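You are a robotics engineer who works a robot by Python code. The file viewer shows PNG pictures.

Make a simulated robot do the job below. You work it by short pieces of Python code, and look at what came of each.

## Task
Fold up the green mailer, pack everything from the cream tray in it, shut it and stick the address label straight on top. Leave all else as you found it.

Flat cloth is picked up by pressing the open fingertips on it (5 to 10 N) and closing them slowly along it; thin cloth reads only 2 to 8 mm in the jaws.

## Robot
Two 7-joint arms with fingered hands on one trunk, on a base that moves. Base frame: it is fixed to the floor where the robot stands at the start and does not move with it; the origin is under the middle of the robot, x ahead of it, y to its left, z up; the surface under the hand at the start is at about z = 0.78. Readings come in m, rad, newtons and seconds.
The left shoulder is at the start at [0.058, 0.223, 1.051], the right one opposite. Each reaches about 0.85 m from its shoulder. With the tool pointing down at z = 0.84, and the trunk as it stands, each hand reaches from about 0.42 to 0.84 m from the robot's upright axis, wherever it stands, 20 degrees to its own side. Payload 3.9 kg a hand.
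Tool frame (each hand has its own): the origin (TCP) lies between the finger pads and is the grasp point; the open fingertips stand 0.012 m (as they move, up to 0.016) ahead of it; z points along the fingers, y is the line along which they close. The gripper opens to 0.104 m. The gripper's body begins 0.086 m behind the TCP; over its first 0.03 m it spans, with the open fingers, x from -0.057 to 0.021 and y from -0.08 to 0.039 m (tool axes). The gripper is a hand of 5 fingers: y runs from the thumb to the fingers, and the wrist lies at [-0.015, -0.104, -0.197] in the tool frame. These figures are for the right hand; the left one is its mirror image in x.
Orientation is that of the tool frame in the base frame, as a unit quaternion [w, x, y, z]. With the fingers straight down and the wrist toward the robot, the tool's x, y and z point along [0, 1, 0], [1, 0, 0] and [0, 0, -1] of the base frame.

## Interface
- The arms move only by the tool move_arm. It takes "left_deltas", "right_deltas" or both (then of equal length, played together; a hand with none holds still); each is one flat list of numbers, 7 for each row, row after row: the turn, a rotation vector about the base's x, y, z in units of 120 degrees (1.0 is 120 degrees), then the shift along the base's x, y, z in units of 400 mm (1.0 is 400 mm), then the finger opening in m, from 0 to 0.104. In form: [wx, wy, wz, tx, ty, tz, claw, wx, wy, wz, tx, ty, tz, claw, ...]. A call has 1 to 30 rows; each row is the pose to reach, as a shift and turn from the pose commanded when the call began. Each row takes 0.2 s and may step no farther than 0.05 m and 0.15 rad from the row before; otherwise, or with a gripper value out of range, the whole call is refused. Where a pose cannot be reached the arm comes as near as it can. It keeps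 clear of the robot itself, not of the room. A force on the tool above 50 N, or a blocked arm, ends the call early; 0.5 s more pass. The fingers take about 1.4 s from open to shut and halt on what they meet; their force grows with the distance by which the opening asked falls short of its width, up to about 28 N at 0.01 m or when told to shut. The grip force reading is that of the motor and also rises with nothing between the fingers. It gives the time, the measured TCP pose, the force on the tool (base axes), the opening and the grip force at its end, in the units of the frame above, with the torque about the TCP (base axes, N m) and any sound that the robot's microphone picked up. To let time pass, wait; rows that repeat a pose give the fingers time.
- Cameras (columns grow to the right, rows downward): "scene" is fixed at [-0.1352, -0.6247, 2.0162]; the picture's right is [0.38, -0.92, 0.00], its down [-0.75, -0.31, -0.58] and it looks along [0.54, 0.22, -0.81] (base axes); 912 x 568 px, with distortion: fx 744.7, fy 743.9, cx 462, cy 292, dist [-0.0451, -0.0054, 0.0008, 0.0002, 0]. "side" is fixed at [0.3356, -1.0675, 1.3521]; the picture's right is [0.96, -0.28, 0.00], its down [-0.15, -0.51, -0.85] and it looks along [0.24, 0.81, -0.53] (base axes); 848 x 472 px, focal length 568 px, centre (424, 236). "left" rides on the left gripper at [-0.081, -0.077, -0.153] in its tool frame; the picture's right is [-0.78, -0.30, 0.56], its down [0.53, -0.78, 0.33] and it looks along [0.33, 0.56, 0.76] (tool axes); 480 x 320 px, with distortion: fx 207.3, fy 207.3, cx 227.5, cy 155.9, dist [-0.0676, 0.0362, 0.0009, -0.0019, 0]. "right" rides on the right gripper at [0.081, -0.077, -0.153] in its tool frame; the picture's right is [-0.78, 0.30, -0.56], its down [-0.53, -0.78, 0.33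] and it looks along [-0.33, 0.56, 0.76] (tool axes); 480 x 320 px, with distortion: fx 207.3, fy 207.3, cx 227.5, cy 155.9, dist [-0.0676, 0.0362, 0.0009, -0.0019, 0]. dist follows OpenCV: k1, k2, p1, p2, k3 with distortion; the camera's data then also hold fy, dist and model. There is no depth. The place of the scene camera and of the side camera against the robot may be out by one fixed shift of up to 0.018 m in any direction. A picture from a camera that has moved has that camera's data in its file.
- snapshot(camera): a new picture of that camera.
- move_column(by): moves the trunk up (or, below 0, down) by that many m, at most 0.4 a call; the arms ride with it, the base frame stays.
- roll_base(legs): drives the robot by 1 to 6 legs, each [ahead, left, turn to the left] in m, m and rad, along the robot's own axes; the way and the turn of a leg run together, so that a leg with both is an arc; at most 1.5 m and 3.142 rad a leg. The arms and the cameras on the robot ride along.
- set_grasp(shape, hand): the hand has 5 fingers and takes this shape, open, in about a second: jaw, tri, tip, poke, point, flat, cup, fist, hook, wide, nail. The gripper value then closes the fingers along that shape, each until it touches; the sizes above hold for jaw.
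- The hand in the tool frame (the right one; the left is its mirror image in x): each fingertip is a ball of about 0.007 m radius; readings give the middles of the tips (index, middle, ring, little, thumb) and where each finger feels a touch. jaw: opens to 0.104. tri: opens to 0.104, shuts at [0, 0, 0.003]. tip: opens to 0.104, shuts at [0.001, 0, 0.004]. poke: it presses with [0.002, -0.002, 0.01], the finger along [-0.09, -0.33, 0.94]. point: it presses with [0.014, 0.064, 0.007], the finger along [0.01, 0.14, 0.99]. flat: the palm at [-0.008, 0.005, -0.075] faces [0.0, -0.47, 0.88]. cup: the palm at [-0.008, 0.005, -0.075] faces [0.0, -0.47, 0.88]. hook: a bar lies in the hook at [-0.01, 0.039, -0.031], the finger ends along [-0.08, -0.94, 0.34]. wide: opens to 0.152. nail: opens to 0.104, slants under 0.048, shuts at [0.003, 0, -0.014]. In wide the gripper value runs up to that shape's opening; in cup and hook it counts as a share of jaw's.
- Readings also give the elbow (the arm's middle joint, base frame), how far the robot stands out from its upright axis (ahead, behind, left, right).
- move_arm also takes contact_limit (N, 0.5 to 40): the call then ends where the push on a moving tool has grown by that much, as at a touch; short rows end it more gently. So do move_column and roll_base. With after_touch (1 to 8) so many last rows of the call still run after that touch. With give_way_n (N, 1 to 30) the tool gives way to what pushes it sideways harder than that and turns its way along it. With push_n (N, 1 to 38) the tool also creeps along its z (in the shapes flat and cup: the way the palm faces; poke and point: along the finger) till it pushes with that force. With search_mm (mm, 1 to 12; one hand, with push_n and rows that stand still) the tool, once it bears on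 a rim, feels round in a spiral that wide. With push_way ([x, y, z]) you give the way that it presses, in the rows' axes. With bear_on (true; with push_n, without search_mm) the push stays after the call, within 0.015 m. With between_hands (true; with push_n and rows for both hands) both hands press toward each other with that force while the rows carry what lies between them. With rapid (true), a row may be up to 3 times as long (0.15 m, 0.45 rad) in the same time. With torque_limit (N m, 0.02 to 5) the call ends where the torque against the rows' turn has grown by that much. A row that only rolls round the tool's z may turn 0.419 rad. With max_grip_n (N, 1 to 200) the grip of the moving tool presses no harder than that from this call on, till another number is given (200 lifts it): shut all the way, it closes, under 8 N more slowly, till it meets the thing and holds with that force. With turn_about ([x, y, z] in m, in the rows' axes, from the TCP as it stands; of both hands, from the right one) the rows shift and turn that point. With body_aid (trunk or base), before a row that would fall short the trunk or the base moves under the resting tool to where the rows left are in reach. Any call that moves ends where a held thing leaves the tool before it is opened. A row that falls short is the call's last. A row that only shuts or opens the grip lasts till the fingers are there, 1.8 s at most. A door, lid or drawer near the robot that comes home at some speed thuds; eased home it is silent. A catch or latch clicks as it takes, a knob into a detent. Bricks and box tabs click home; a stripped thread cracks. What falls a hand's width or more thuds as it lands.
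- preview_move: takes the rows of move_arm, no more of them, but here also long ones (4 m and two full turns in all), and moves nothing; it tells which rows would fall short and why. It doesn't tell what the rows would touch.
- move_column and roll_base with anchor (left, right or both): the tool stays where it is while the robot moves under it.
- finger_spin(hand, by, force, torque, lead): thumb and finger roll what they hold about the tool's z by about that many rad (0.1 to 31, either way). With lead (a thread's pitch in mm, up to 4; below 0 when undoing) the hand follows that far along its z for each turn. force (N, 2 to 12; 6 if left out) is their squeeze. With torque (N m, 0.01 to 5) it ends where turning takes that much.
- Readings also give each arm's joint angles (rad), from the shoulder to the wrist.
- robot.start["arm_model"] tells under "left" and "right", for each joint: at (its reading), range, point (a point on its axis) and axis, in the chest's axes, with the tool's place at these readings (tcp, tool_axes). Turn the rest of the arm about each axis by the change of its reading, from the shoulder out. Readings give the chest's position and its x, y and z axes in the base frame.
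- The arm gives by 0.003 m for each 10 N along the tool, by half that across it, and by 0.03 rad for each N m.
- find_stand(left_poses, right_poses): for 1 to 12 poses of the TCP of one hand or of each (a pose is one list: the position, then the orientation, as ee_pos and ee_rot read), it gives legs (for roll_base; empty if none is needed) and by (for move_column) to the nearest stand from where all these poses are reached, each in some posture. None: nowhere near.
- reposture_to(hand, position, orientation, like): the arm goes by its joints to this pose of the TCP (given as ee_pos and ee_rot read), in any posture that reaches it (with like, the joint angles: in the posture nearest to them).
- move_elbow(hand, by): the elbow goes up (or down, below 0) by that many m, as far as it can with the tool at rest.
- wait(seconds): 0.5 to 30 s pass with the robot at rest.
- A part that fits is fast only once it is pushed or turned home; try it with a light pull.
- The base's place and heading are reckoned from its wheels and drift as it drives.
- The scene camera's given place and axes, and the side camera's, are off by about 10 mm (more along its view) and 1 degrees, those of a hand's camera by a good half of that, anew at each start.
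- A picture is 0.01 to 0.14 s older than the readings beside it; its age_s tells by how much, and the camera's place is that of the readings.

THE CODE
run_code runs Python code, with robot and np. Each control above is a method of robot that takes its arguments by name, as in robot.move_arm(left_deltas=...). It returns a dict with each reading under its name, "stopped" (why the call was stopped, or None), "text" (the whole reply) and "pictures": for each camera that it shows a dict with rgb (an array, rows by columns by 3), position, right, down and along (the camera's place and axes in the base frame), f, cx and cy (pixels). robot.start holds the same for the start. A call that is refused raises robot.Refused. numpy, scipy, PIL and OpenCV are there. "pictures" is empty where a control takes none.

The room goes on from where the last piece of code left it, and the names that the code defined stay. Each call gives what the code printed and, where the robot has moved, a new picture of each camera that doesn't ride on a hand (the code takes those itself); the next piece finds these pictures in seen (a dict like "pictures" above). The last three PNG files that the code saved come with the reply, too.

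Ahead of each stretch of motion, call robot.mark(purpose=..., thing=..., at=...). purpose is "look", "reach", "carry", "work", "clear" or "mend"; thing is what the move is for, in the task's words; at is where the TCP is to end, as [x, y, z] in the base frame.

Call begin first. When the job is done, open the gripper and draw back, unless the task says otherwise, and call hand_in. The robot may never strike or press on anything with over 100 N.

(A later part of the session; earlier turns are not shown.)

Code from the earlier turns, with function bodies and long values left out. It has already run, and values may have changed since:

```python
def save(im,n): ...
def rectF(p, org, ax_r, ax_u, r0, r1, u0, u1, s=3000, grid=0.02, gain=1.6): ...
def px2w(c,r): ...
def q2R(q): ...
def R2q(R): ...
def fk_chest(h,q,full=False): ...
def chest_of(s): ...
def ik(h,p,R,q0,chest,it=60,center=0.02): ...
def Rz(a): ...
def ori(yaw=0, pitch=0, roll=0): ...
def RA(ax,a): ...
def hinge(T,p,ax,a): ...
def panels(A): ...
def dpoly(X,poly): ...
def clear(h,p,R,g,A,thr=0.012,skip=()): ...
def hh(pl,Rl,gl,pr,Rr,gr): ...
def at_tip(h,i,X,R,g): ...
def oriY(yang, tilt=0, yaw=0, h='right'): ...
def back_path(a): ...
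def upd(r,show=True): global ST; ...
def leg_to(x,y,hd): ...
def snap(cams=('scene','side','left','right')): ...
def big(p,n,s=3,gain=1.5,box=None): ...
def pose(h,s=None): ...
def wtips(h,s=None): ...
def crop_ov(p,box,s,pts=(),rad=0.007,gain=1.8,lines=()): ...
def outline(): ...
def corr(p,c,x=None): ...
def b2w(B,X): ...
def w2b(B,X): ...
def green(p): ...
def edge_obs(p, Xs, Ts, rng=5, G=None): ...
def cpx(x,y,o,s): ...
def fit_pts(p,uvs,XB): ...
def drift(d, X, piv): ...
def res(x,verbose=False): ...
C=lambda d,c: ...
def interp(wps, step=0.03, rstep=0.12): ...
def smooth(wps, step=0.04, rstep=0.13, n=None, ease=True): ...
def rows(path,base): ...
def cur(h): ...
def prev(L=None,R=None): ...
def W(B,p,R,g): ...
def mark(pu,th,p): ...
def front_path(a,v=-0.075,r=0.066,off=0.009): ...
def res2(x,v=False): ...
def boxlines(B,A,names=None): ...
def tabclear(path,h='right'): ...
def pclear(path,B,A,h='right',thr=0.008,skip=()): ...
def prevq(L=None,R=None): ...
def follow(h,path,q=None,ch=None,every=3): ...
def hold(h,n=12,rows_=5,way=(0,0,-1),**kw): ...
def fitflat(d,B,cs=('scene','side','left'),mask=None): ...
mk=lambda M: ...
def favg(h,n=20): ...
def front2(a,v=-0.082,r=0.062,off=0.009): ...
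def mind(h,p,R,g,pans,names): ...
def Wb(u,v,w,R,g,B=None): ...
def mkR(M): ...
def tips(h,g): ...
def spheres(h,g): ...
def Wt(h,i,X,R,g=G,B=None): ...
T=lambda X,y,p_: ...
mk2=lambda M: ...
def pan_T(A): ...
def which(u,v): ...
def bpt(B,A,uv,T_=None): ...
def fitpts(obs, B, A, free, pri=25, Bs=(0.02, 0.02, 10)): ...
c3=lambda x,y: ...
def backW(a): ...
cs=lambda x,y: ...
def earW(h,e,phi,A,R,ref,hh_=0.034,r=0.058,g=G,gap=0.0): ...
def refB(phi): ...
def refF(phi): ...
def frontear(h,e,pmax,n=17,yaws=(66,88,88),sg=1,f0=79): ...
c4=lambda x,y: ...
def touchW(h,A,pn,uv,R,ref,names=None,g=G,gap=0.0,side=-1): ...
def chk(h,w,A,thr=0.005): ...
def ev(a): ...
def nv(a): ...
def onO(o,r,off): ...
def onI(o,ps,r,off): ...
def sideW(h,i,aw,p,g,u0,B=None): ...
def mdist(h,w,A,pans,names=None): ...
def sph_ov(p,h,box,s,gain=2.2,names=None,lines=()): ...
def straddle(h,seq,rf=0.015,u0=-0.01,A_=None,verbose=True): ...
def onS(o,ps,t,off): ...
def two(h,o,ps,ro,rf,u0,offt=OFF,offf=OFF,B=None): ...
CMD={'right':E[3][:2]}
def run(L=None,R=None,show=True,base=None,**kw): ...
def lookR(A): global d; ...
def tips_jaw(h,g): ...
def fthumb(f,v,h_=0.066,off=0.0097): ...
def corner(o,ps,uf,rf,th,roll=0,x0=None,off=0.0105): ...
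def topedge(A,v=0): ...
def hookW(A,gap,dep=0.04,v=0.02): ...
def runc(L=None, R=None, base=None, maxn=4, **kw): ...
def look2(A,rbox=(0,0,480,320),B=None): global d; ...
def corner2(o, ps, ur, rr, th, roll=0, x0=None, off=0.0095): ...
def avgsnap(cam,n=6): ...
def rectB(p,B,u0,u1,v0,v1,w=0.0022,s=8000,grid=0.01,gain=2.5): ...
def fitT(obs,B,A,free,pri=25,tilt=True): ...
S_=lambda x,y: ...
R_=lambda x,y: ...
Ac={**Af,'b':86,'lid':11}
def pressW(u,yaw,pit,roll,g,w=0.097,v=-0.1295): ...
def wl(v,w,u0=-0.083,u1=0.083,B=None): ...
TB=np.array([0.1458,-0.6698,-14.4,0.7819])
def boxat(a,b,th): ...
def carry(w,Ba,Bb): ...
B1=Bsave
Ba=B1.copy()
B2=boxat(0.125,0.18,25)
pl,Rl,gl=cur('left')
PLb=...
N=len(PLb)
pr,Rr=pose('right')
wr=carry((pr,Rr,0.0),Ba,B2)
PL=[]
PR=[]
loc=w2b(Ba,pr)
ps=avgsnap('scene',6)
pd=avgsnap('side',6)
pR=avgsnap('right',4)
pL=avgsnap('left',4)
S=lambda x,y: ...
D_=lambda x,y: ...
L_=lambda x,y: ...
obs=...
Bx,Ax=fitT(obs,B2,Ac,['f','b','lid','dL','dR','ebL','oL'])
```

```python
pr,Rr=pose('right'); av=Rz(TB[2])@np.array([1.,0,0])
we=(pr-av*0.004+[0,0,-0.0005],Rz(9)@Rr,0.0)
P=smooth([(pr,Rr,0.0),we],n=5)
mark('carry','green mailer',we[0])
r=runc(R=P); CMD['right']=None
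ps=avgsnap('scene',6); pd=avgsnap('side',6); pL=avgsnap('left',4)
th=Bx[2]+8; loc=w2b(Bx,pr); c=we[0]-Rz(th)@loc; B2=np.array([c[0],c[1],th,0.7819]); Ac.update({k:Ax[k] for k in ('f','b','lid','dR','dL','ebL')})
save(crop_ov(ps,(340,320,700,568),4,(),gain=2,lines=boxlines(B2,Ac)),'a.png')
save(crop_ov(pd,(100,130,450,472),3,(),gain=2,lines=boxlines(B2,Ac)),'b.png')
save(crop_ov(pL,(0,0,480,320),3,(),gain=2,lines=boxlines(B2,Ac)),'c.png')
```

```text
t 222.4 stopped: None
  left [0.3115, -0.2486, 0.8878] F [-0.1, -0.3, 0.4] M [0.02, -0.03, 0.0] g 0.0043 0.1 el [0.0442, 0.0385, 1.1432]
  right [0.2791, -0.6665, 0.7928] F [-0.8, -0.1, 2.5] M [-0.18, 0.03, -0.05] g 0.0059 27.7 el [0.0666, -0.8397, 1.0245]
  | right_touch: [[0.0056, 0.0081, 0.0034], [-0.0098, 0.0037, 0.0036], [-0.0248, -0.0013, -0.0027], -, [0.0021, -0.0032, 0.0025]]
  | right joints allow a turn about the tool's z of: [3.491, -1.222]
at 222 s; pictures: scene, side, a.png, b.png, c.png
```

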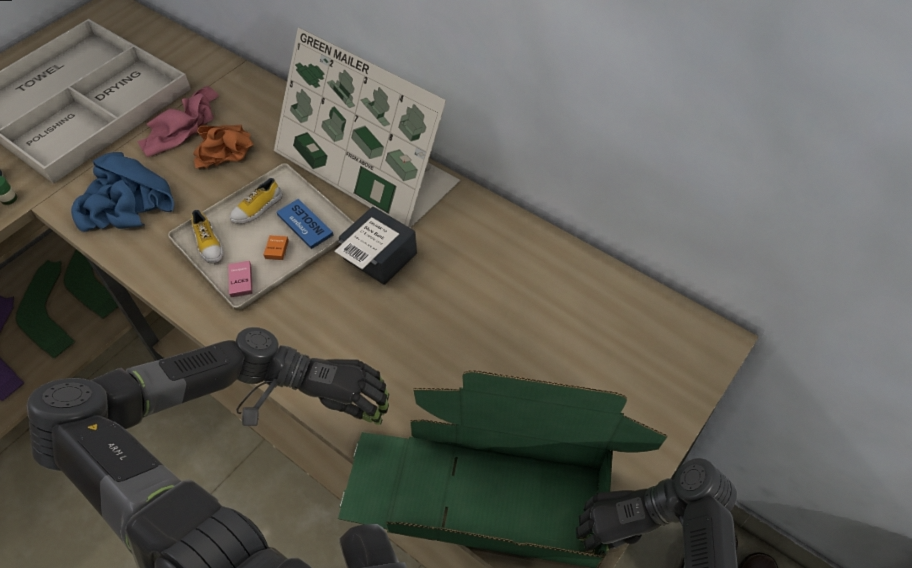

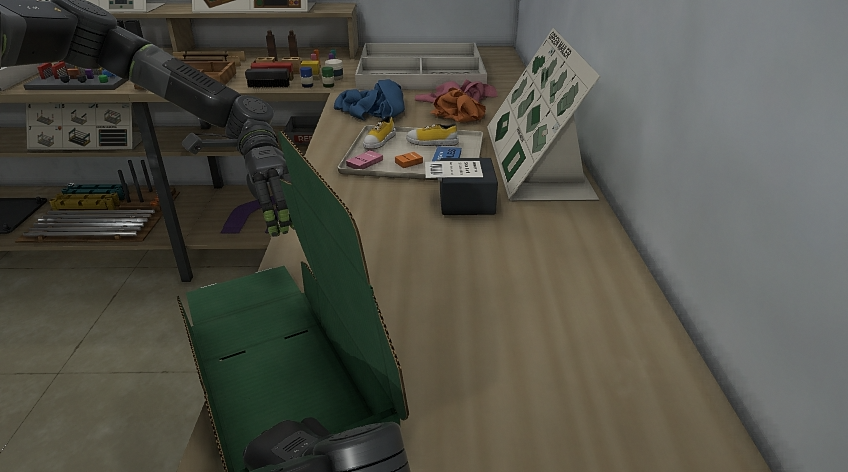

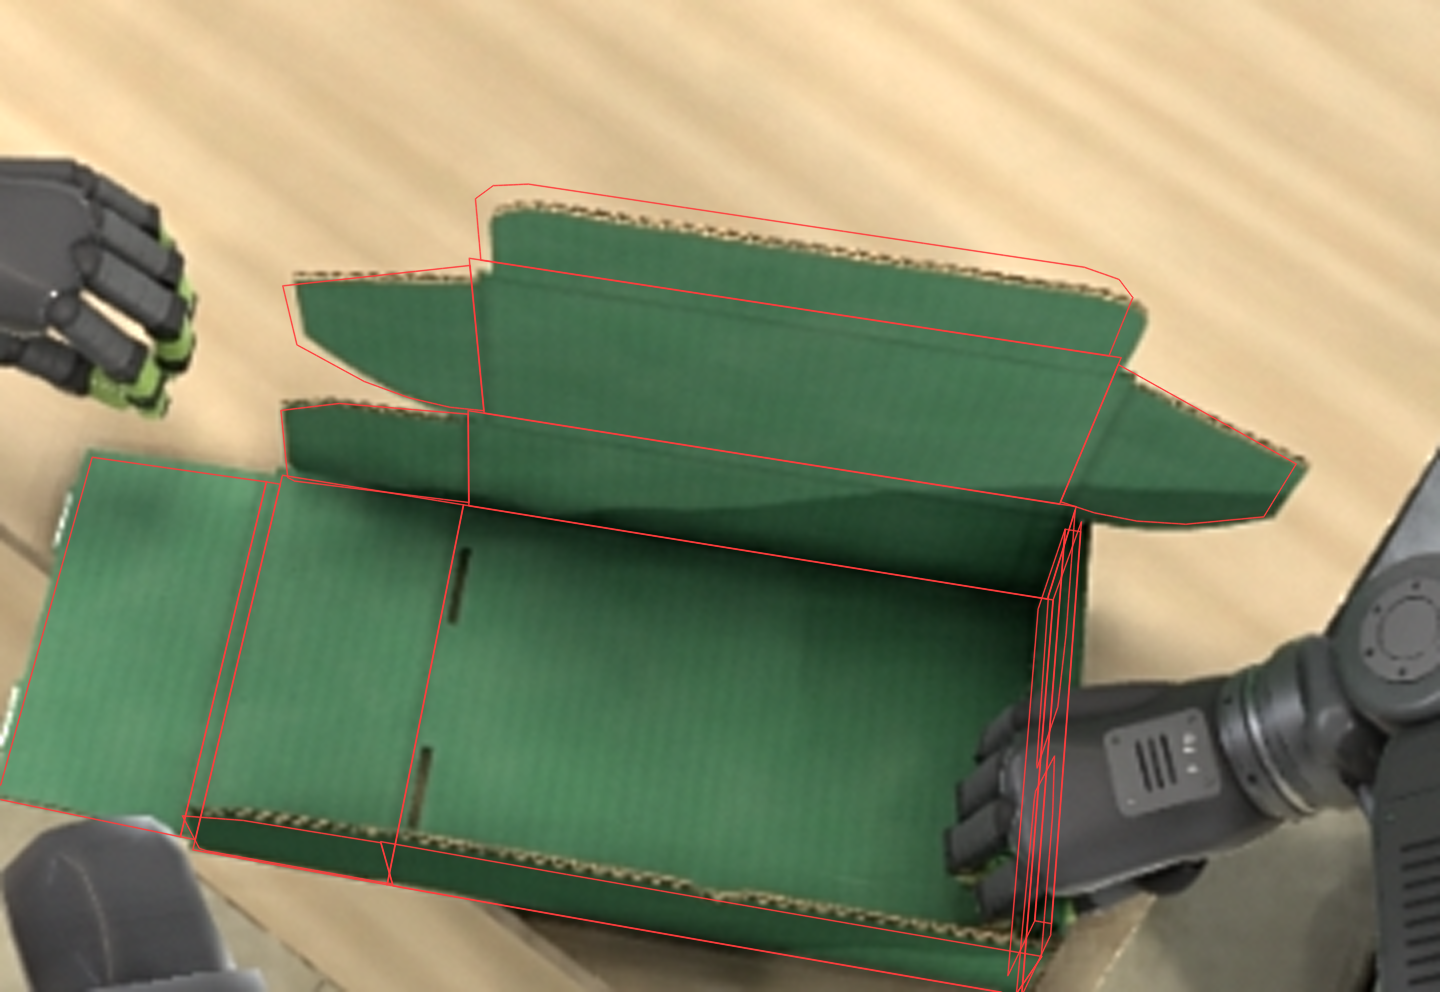

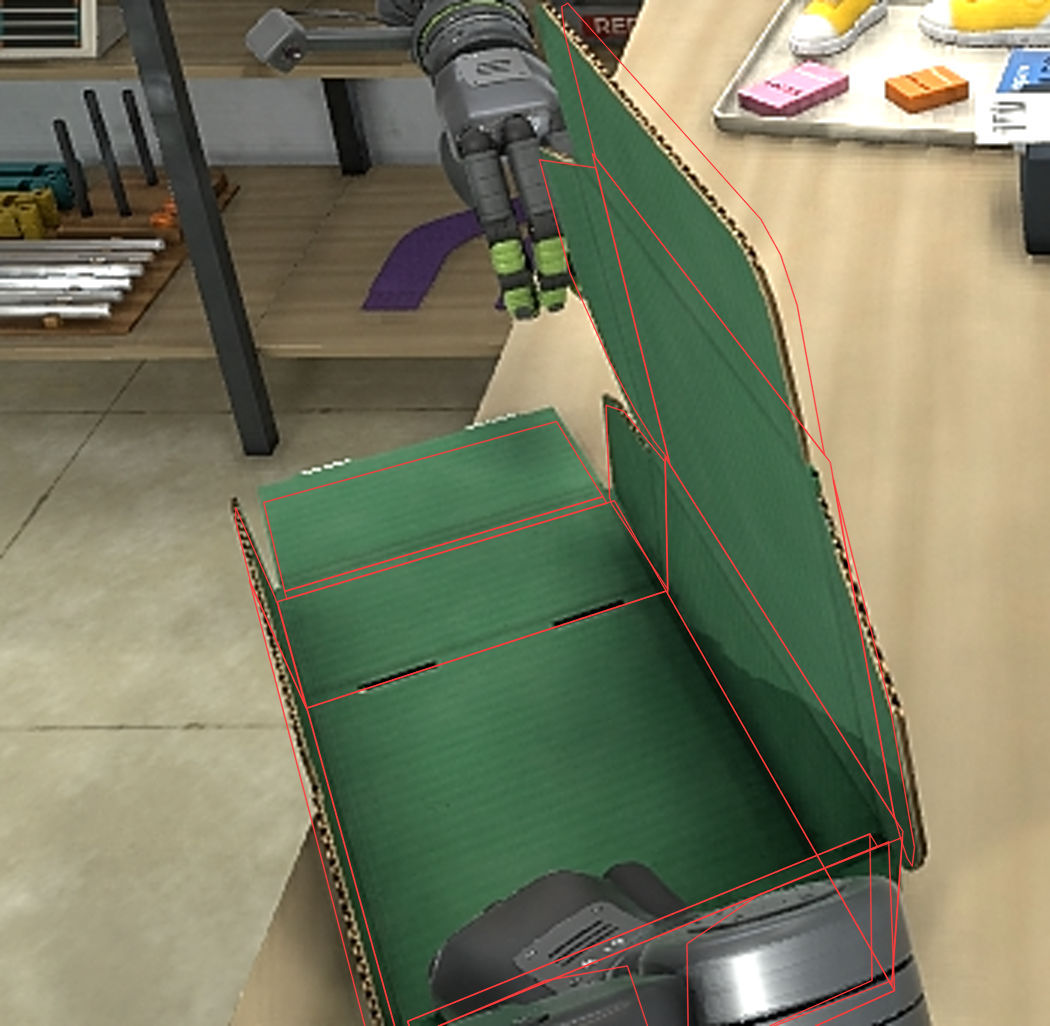

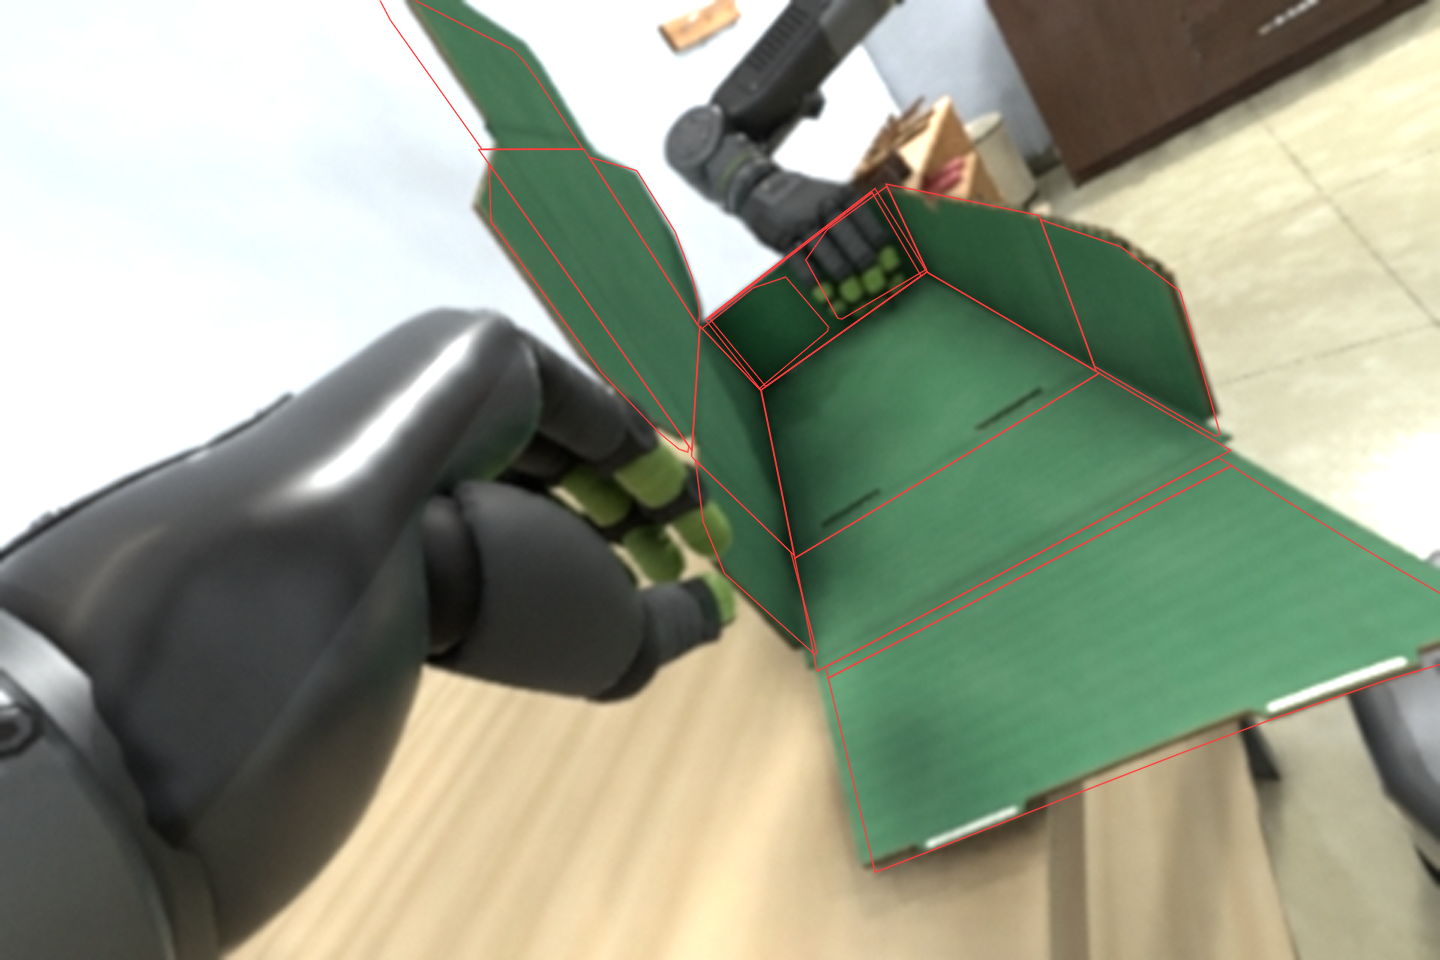

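```python
B1=B2.copy(); Ac['tuck']=5; Ac['lid']=12
print(w2b(TB,[B1[0],B1[1],0.78]),B1[2]-TB[2])
pr,Rr=pose('right'); pb=w2b(B1,pr)
PR=smooth([(pr,Rr,0.028),Wb(pb[0]+0.002,pb[1],0.06,ori(100,8),0.032),Wb(-0.045,-0.122,0.118,ori(88,5),0.032),Wb(-0.033,-0.06,0.11,ori(80,4),0.03),Wb(-0.025,-0.035,0.028,ori(78,3),0.03)])
PR=[(pr+[0,0,0.002],Rr,0.028)]*2+PR
for w in PR: print('R',np.round(w2b(B1,w[0]),3),chk('right',w,Ac,0.005)[:3])
gE=0.004
def earpath(e,phis,pits,yaws,hs,A0_,r=0.058):
    out=[]
    for phi,pi_,yw,h_ in zip(phis,pits,yaws,hs):
        A={**A0_}; k=e[1]; A[k]=A0_[k]+(4 if phi<70 else 4*max(0,(110-phi)/40))*min(1,phi/10)
        w=earW('left',e,phi,A,ori(yw,pi_),(refB if k=='b' else refF)(phi),hh_=h_,r=r,g=gE); out.append(w)
        print(e,round(phi),np.round(w2b(B1,w[0]),3),chk('left',w,{**A,e:phi},0.008)[:4])
    return out
ph=np.linspace(0,148,13)
EB=earpath('ebL',ph,np.interp(ph,[0,90,148],[38,30,25]),np.interp(ph,[0,90,148],[-95,-90,-80]),[0.04]*13,Ac)
EF=earpath('efL',ph,np.interp(ph,[0,90,148],[25,25,18]),np.interp(ph,[0,90,148],[-80,-88,-95]),[0.042]*13,{**Ac,'ebL':88})
```

```text
[ 0.11533339  0.18004479 -0.0019    ] 26.74747299715076
R [-0.053 -0.134  0.013] [(-9, 'iR', 'palm'), (-9, 'sR', 'palm'), (-7, 'iR', 'ix')]
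R [-0.053 -0.134  0.013] [(-9, 'iR', 'palm'), (-9, 'sR', 'palm'), (-7, 'iR', 'ix')]
R [-0.052 -0.134  0.042] [(4, 'iR', 'ixT')]
R [-0.05  -0.133  0.08 ] []
R [-0.045 -0.124  0.117] []
R [-0.037 -0.083  0.115] []
R [-0.031 -0.052  0.103] []
R [-0.027 -0.039  0.068] []
R [-0.025 -0.035  0.028] []
ebL 0 [0.111 0.196 0.037] [(0, 'ebL', 'ix'), (7, 'ebL', 'ixT')]
ebL 12 [0.093 0.197 0.038] [(0, 'ebL', 'ix'), (4, 'ebL', 'ixT')]
ebL 25 [0.081 0.196 0.039] [(0, 'ebL', 'ix'), (4, 'ebL', 'ixT')]
ebL 37 [0.068 0.192 0.039] [(0, 'ebL', 'ix'), (4, 'ebL', 'ixT')]
ebL 49 [0.054 0.189 0.039] [(0, 'ebL', 'ix'), (4, 'ebL', 'ixT')]
ebL 62 [0.04  0.181 0.04 ] [(0, 'ebL', 'ix'), (4, 'ebL', 'ixT'), (8, 'ebL', 'mi')]
ebL 74 [0.026 0.171 0.04 ] [(0, 'ebL', 'ix'), (4, 'dL', 'palm'), (4, 'ebL', 'ixT'), (4, 'ebL', 'mi')]
ebL 86 [0.017 0.156 0.041] [(0, 'dL', 'palm'), (0, 'ebL', 'ix'), (0, 'ebL', 'mi'), (1, 'ebL', 'ri')]
ebL 99 [0.011 0.145 0.042] [(0, 'ebL', 'ri'), (3, 'ebL', 'mi'), (6, 'ebL', 'ix'), (7, 'ebL', 'riT')]
ebL 111 [0.008 0.132 0.042] [(0, 'ebL', 'ri'), (5, 'ebL', 'li'), (6, 'ebL', 'mi'), (7, 'ebL', 'liT')]
ebL 123 [0.007 0.116 0.041] [(0, 'ebL', 'ri'), (1, 'ebL', 'li'), (4, 'ebL', 'liT'), (7, 'ebL', 'riT')]
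ebL 136 [0.01  0.105 0.04 ] [(0, 'ebL', 'li'), (3, 'ebL', 'liT'), (3, 'ebL', 'ri')]
ebL 148 [0.016 0.095 0.04 ] [(0, 'ebL', 'li'), (3, 'ebL', 'liT'), (6, 'ebL', 'ri')]
efL 0 [-0.15   0.188  0.029] [(1, 'efL', 'li')]
efL 12 [-0.13   0.193  0.035] [(0, 'efL', 'li'), (5, 'efL', 'liT')]
efL 25 [-0.113  0.197  0.038] [(0, 'efL', 'li'), (4, 'efL', 'liT'), (7, 'efL', 'ri')]
efL 37 [-0.095  0.196  0.04 ] [(0, 'efL', 'li'), (3, 'efL', 'ri'), (4, 'efL', 'liT')]
efL 49 [-0.077  0.191  0.041] [(0, 'efL', 'ri'), (1, 'efL', 'li'), (3, 'efL', 'liT')]
efL 62 [-0.062  0.183  0.043] [(0, 'efL', 'ri'), (4, 'efL', 'li'), (5, 'efL', 'liT'), (5, 'efL', 'mi')]
efL 74 [-0.048  0.172  0.044] [(0, 'efL', 'ri'), (2, 'efL', 'mi'), (5, 'efL', 'ix'), (7, 'efL', 'riT')]
efL 86 [-0.039  0.159  0.046] [(0, 'efL', 'ix'), (0, 'efL', 'mi'), (2, 'efL', 'ri')]
efL 99 [-0.033  0.148  0.047] [(0, 'efL', 'ix'), (1, 'ebL', 'li'), (3, 'ebL', 'liT'), (4, 'efL', 'mi')]
efL 111 [-0.029  0.136  0.049] [(-5, 'ebL', 'liT'), (-4, 'ebL', 'li'), (0, 'efL', 'ix'), (5, 'ebL', 'riT')]
efL 123 [-0.028  0.121  0.049] [(0, 'efL', 'ix')]
efL 136 [-0.033  0.109  0.048] [(0, 'efL', 'ix'), (8, 'efL', 'ixT')]
efL 148 [-0.042  0.097  0.048] [(0, 'efL', 'ix'), (6, 'efL', 'ixT')]
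at 222 s; pictures: none, as the robot has not moved
```

```python
w0=EB[0]; pb0=w2b(B1,w0[0])
PL=smooth([cur('left'),Wb(0.115,0.255,0.085,ori(-95,38),gE),Wb(pb0[0]+0.014,pb0[1]+0.006,pb0[2]+0.004,ori(-95,38),gE)],n=len(PR))
for w in PL: print(np.round(w2b(B1,w[0]),3),chk('left',w,Ac,0.008)[:3],tabclear([w],'left'))
print(prevq(L=PL,R=PR))
mark('reach','green mailer',PR[-1][0])
r=runc(L=PL,R=PR)
if not r['stopped']:
    mark('work','green mailer',b2w(B1,[-0.025,-0.035,0.012]))
    r=run(R=interp([cur('right'),Wb(-0.025,-0.035,0.006,ori(78,3),0.03)],step=0.008),base='cmd',contact_limit=5)
    r=hold('right',16,3)
    print(np.round(w2b(B1,pose('right')[0]),4))
ps=avgsnap('scene',6); pd=avgsnap('side',6); pL=avgsnap('left',4); pR=avgsnap('right',4)
save(crop_ov(ps,(340,320,700,568),4,(),gain=2,lines=boxlines(B1,Ac)),'a.png')
save(crop_ov(pd,(100,130,450,472),3,(),gain=2,lines=boxlines(B1,Ac)),'b.png')
save(np.vstack([crop_ov(pL,(0,0,480,320),2.5,(),gain=2,lines=boxlines(B1,Ac)),crop_ov(pR,(0,0,480,320),2.5,(),gain=2.5)]),'c.png')
```

```text
[0.08  0.264 0.103] [] [(87, 'thT')]
[0.093 0.261 0.098] [] [(83, 'thT')]
[0.106 0.258 0.092] [] [(77, 'thT')]
[0.115 0.255 0.085] [] [(69, 'thT')]
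[0.121 0.249 0.076] [] [(61, 'thT')]
[0.126 0.239 0.067] [] [(52, 'thT')]
[0.127 0.226 0.058] [] [(42, 'thT')]
[0.127 0.213 0.049] [] [(33, 'thT')]
[0.125 0.202 0.041] [] [(25, 'thT')]
every row is in reach
t 225.4 stopped: None
  left [0.3806, -0.2983, 0.8238] F [0.5, 0.4, 0.3] M [-0.03, 0.0, 0.02] g 0.0043 0.0 el [0.0825, -0.0482, 1.0118]
  right [0.2851, -0.5626, 0.8068] F [0.1, 0.5, -0.4] M [0.02, 0.03, 0.01] g 0.0297 0.1 el [0.0438, -0.84, 1.0019]
  | left joints allow a turn about the tool's z of: [1.745, -1.222]
  | right joints allow a turn about the tool's z of: [2.443, -2.094]
t 226.8 stopped: stopped in row 3 (right hand): the force on the tool changed by as much as was asked; the commanded pose now lies on the row's line, as far along as the tool got
  left [0.3807, -0.2983, 0.8238] F [0.4, 0.6, -0.4] M [0.02, 0.02, 0.0] g 0.0043 0.1 el [0.0825, -0.0482, 1.0118]
  right [0.2858, -0.5633, 0.7962] F [-0.1, 0.3, 0.3] M [-0.04, 0.02, -0.01] g 0.0309 0.1 el [0.0412, -0.8379, 0.9956]
  | right_touch: [-, -, -, -, [0.0043, -0.0268, 0.0118]]
  | right joints allow a turn about the tool's z of: [2.443, -2.094]
  | stopped in row 3 (right hand): the force on the tool changed by as much as was asked; the commanded pose now lies on the row's line, as far along as the tool got
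t 228.0 stopped: None
  left [0.3795, -0.2969, 0.8248] F [-0.3, 0.4, 0.2] M [0.02, 0.0, 0.0] g 0.0043 0.0 el [0.0825, -0.0482, 1.0118]
  right [0.2862, -0.5635, 0.796] F [-0.9, -2.1, 16.5] M [-0.45, 0.04, 0.0] g 0.0296 0.0 el [0.0414, -0.8372, 0.9981]
  | right_touch: [-, -, -, -, [0.0034, -0.0262, 0.0125]]
  | right joints allow a turn about the tool's z of: [2.443, -2.094]
[-0.0241 -0.0351  0.0141]
at 228 s; pictures: scene, side, a.png, b.png, c.png
```

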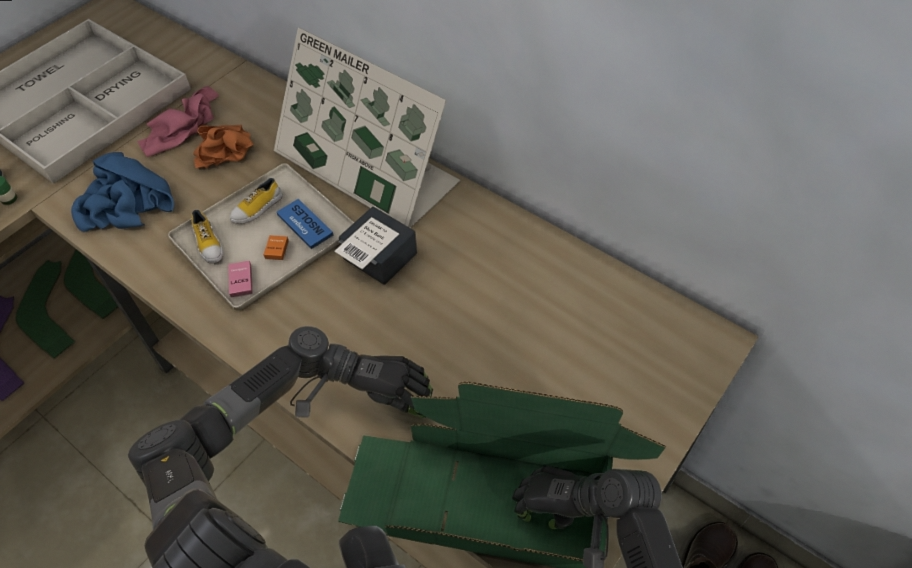

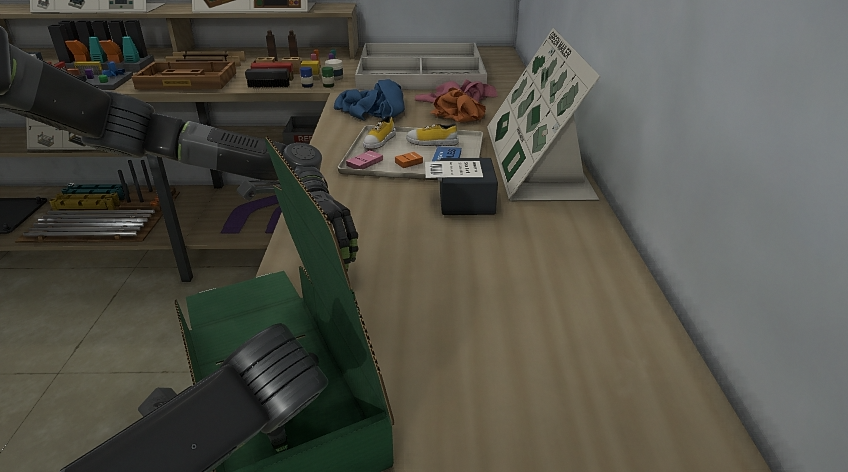

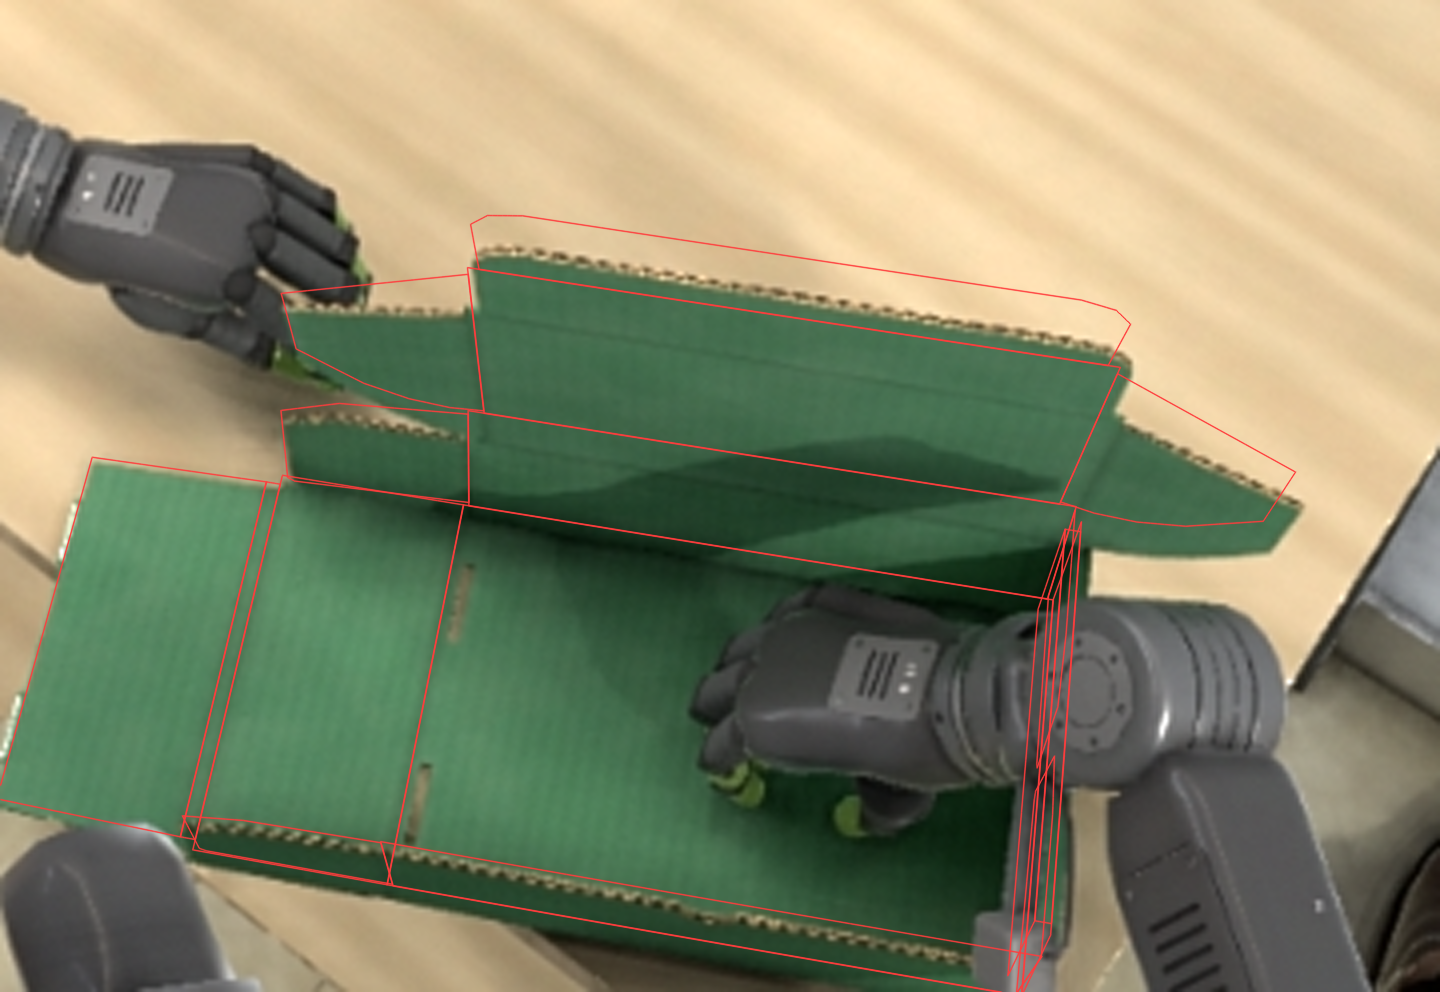

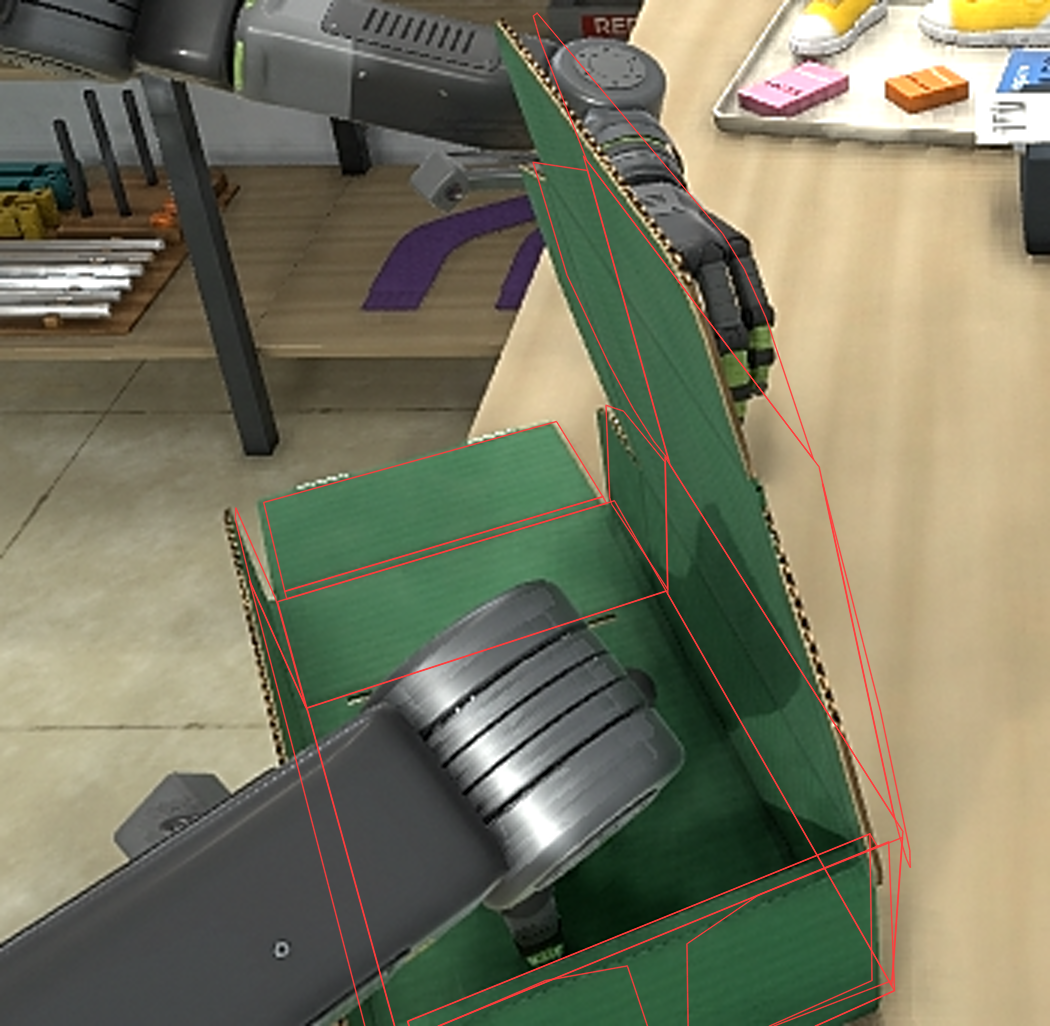

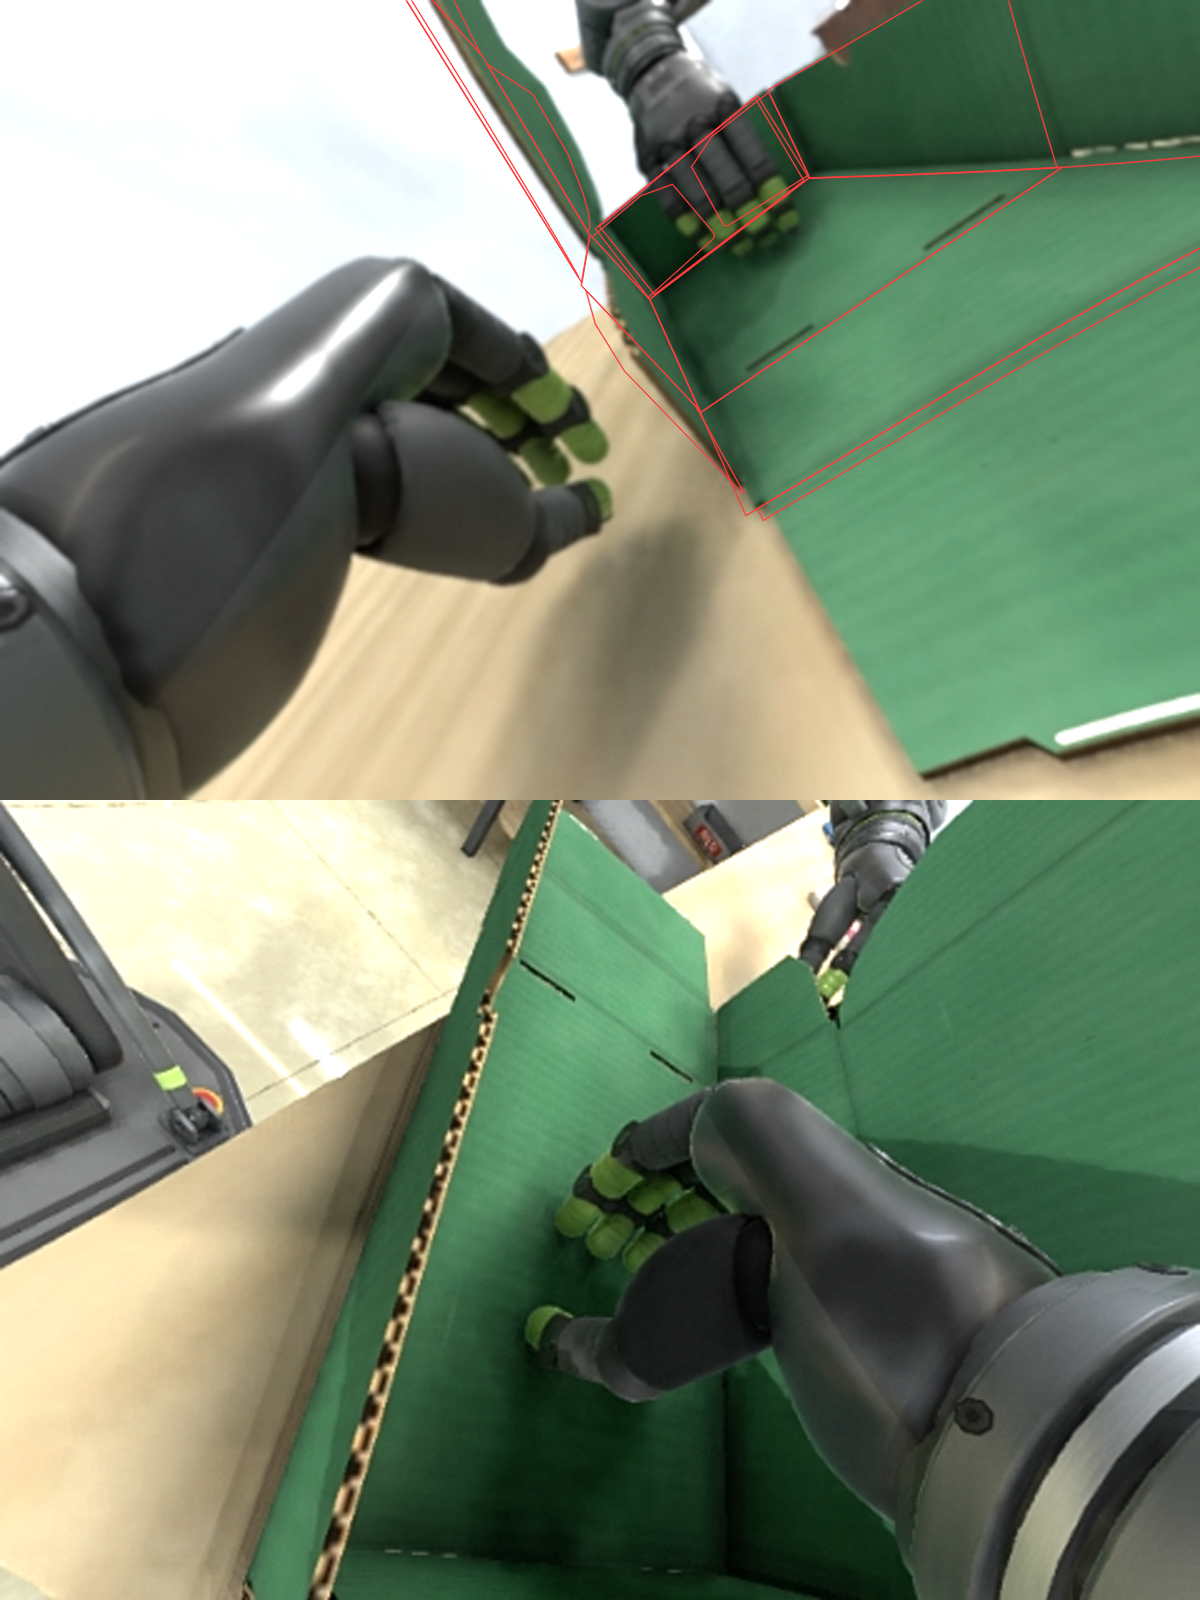

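```python
S=lambda x,y:cpx(x,y,(340,320),4); L_=lambda x,y:cpx(x,y,(0,0),2.5)
obs=[(ps,(0.063,0.127),S(471,565)),(ps,(0.029,0.127),S(452,640)),(ps,(-0.029,0.127),S(426,765)),(ps,(-0.063,0.127),S(409,842)),(ps,(0.152,0.2135),S(288,420)),(ps,(0.308,0.198),S(287,308)),(ps,(0.308,-0.198),S(1301,507)),(ps,(0.245,-0.198),S(1270,552)),(ps,(0.081,0.305),S(96,463)),
(pd,(-0.081,0.305),D_(258,505)),(pd,(0.081,0.305),D_(553,423)),(pd,(-0.152,0.2135),D_(227,512)),(pd,(0.152,0.2135),D_(601,409)),(pd,(-0.063,0.127),D_(347,701)),(pd,(0.063,0.127),D_(615,617)),(pd,(0.341,-0.1235),D_(757,483)),
(pL,(-0.063,0.127),L_(1004,196)),(pL,(-0.029,0.127),L_(924,248)),(pL,(0.029,0.127),L_(812,326)),(pL,(0.063,0.127),L_(748,369)),(pL,(0.081,0.305),L_(924,776)),
(pR,(-0.063,0.127),L_(521,162)),(pR,(-0.029,0.127),L_(575,200)),(pR,(0.029,0.127),L_(651,251)),(pR,(0.063,0.127),L_(692,280)),(pR,(0.081,0.305),L_(705,137)),(pR,(0.152,0.2135),L_(793,156))]
Bx,Ax=fitT(obs,B1,Ac,['f','b','lid','dL','dR','ebL'],tilt=False)
print(w2b(TB,[Bx[0],Bx[1],0.78]),Bx[2]-TB[2])
B1=Bx.copy(); Ac.update(Ax)
ph=np.linspace(0,152,13)
EB=earpath('ebL',ph,np.interp(ph,[0,90,152],[38,38,28]),np.interp(ph,[0,90,152],[-95,-90,-80]),[0.038]*13,Ac)
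print(np.round(w2b(B1,pose('left')[0]),4))
pr,Rr=pose('right'); print([hh(w[0],w[1],gE,pr,Rr,0.03)[0] for w in EB]); print(prevq(L=EB))
```

```text
B [ 0.295  -0.5266 11.6085  0.7819] tilt -0.0 {'f': 85.1, 'b': 91.7, 'lid': 6.3, 'ebR': 90.0, 'efR': 90.0, 'dR': 8.7, 'oR': 90.0, 'iR': 180.0, 'dL': 0.3, 'ebL': -3.4, 'tuck': 5.0} res [1.5 0.3 0.6 0.5 1.2 1.9 0.5 0.2 0.7 0.8 0.9 0.8 0.3 1.  1.2 1.9 0.8 1.5
 0.7 0.8 0.6 1.7 0.9 1.2 0.3 0.8 0.2]
[ 0.10890932  0.17576854 -0.0019    ] 26.008491267567514
ebL 0 [0.103 0.196 0.037] [(0, 'ebL', 'ix'), (3, 'ebL', 'ixT')]
ebL 13 [0.085 0.196 0.036] [(0, 'ebL', 'ix'), (0, 'ebL', 'ixT')]
ebL 25 [0.072 0.194 0.034] [(0, 'ebL', 'ix'), (0, 'ebL', 'ixT')]
ebL 38 [0.06  0.19  0.033] [(0, 'ebL', 'ixT'), (1, 'ebL', 'ix')]
ebL 51 [0.046 0.185 0.032] [(0, 'ebL', 'ix'), (0, 'ebL', 'ixT')]
ebL 63 [0.032 0.177 0.032] [(0, 'ebL', 'ix'), (0, 'ebL', 'ixT'), (7, 'ebL', 'miT'), (8, 'ebL', 'mi')]
ebL 76 [0.02  0.165 0.031] [(0, 'ebL', 'ix'), (0, 'ebL', 'ixT'), (4, 'ebL', 'mi'), (4, 'ebL', 'miT')]
ebL 89 [0.012 0.149 0.031] [(0, 'ebL', 'ix'), (0, 'ebL', 'ixT'), (0, 'ebL', 'mi'), (1, 'ebL', 'miT')]
ebL 101 [0.007 0.138 0.032] [(0, 'ebL', 'ri'), (3, 'ebL', 'mi'), (4, 'ebL', 'riT'), (5, 'ebL', 'miT')]
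ebL 114 [0.003 0.126 0.032] [(0, 'ebL', 'ri'), (4, 'ebL', 'li'), (5, 'ebL', 'liT'), (6, 'ebL', 'riT')]
ebL 127 [0.003 0.113 0.032] [(0, 'ebL', 'ri'), (1, 'ebL', 'li'), (3, 'ebL', 'liT'), (7, 'ebL', 'riT')]
ebL 139 [0.006 0.103 0.032] [(0, 'ebL', 'li'), (4, 'ebL', 'liT'), (4, 'ebL', 'ri')]
ebL 152 [0.011 0.093 0.033] [(0, 'ebL', 'li'), (5, 'ebL', 'liT'), (7, 'ebL', 'ri')]
[0.129  0.208  0.0429]
[189, 183, 177, 170, 163, 152, 138, 121, 109, 95, 81, 71, 61]
every row is in reach
at 228 s; pictures: scene, side
```

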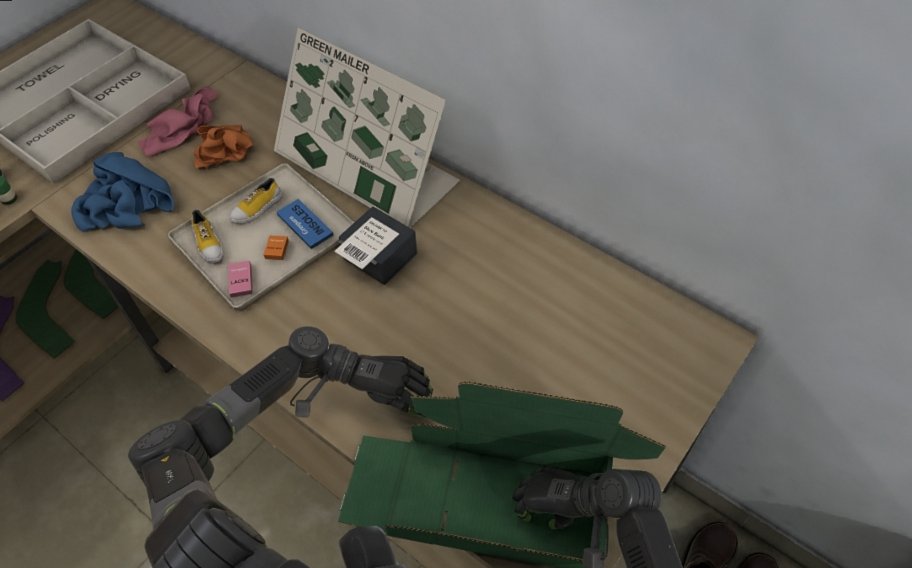

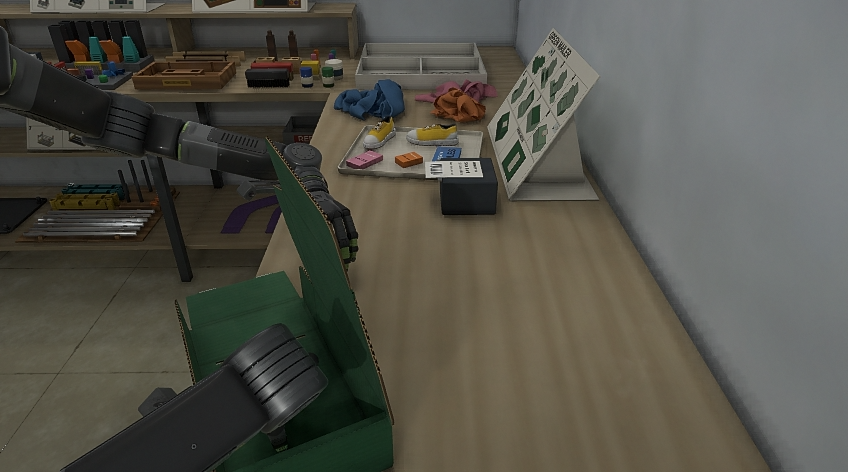

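```python
mark('work','back left ear of the green mailer',EB[-1][0])
P=interp([cur('left')]+EB,step=0.02)
r=runc(L=P,contact_limit=12)
print(np.round(w2b(B1,pose('left')[0]),4))
if not r['stopped']: r=upd(robot.wait(seconds=4))
ps=avgsnap('scene',4); pR=avgsnap('right',4)
A={**Ac,'ebL':152}
save(crop_ov(ps,(340,320,700,568),4,(),gain=2,lines=boxlines(B1,A)),'a.png')
save(crop_ov(pR,(100,0,420,200),4,(),gain=2.5,lines=boxlines(B1,A,['ebL','b','floor'])),'c.png')
```

```text
t 237.3 stopped: None
  left [0.288, -0.4349, 0.8148] F [-0.4, -0.8, -0.6] M [-0.01, -0.04, 0.02] g 0.0042 0.1 el [0.1012, -0.0169, 1.0658]
  right [0.286, -0.5629, 0.7961] F [-1.9, -2.0, 16.3] M [-0.46, 0.1, -0.04] g 0.0287 0.0 el [0.0436, -0.837, 0.9977]
  | left_touch: [-, -, -, [0.052, 0.0229, -0.0237], -]
  | right_touch: [-, -, -, -, [0.0043, -0.0264, 0.0117]]
  | left joints allow a turn about the tool's z of: [4.538, 0.0]
[0.0116 0.0913 0.0329]
t 241.3 stopped: None
  left [0.2883, -0.4345, 0.8143] F [-0.4, -0.3, -0.8] M [0.01, -0.01, -0.01] g 0.0042 0.1 el [0.0988, -0.0183, 1.0623]
  right [0.2862, -0.5629, 0.7957] F [-0.9, -1.4, 15.9] M [-0.45, 0.08, -0.03] g 0.0311 0.1 el [0.0436, -0.837, 0.9977]
  | left_touch: [-, -, -, [0.0523, 0.0238, -0.0238], -]
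  | right_touch: [-, -, -, -, [0.0034, -0.027, 0.0122]]
at 241 s; pictures: scene, side, a.png, c.png
```

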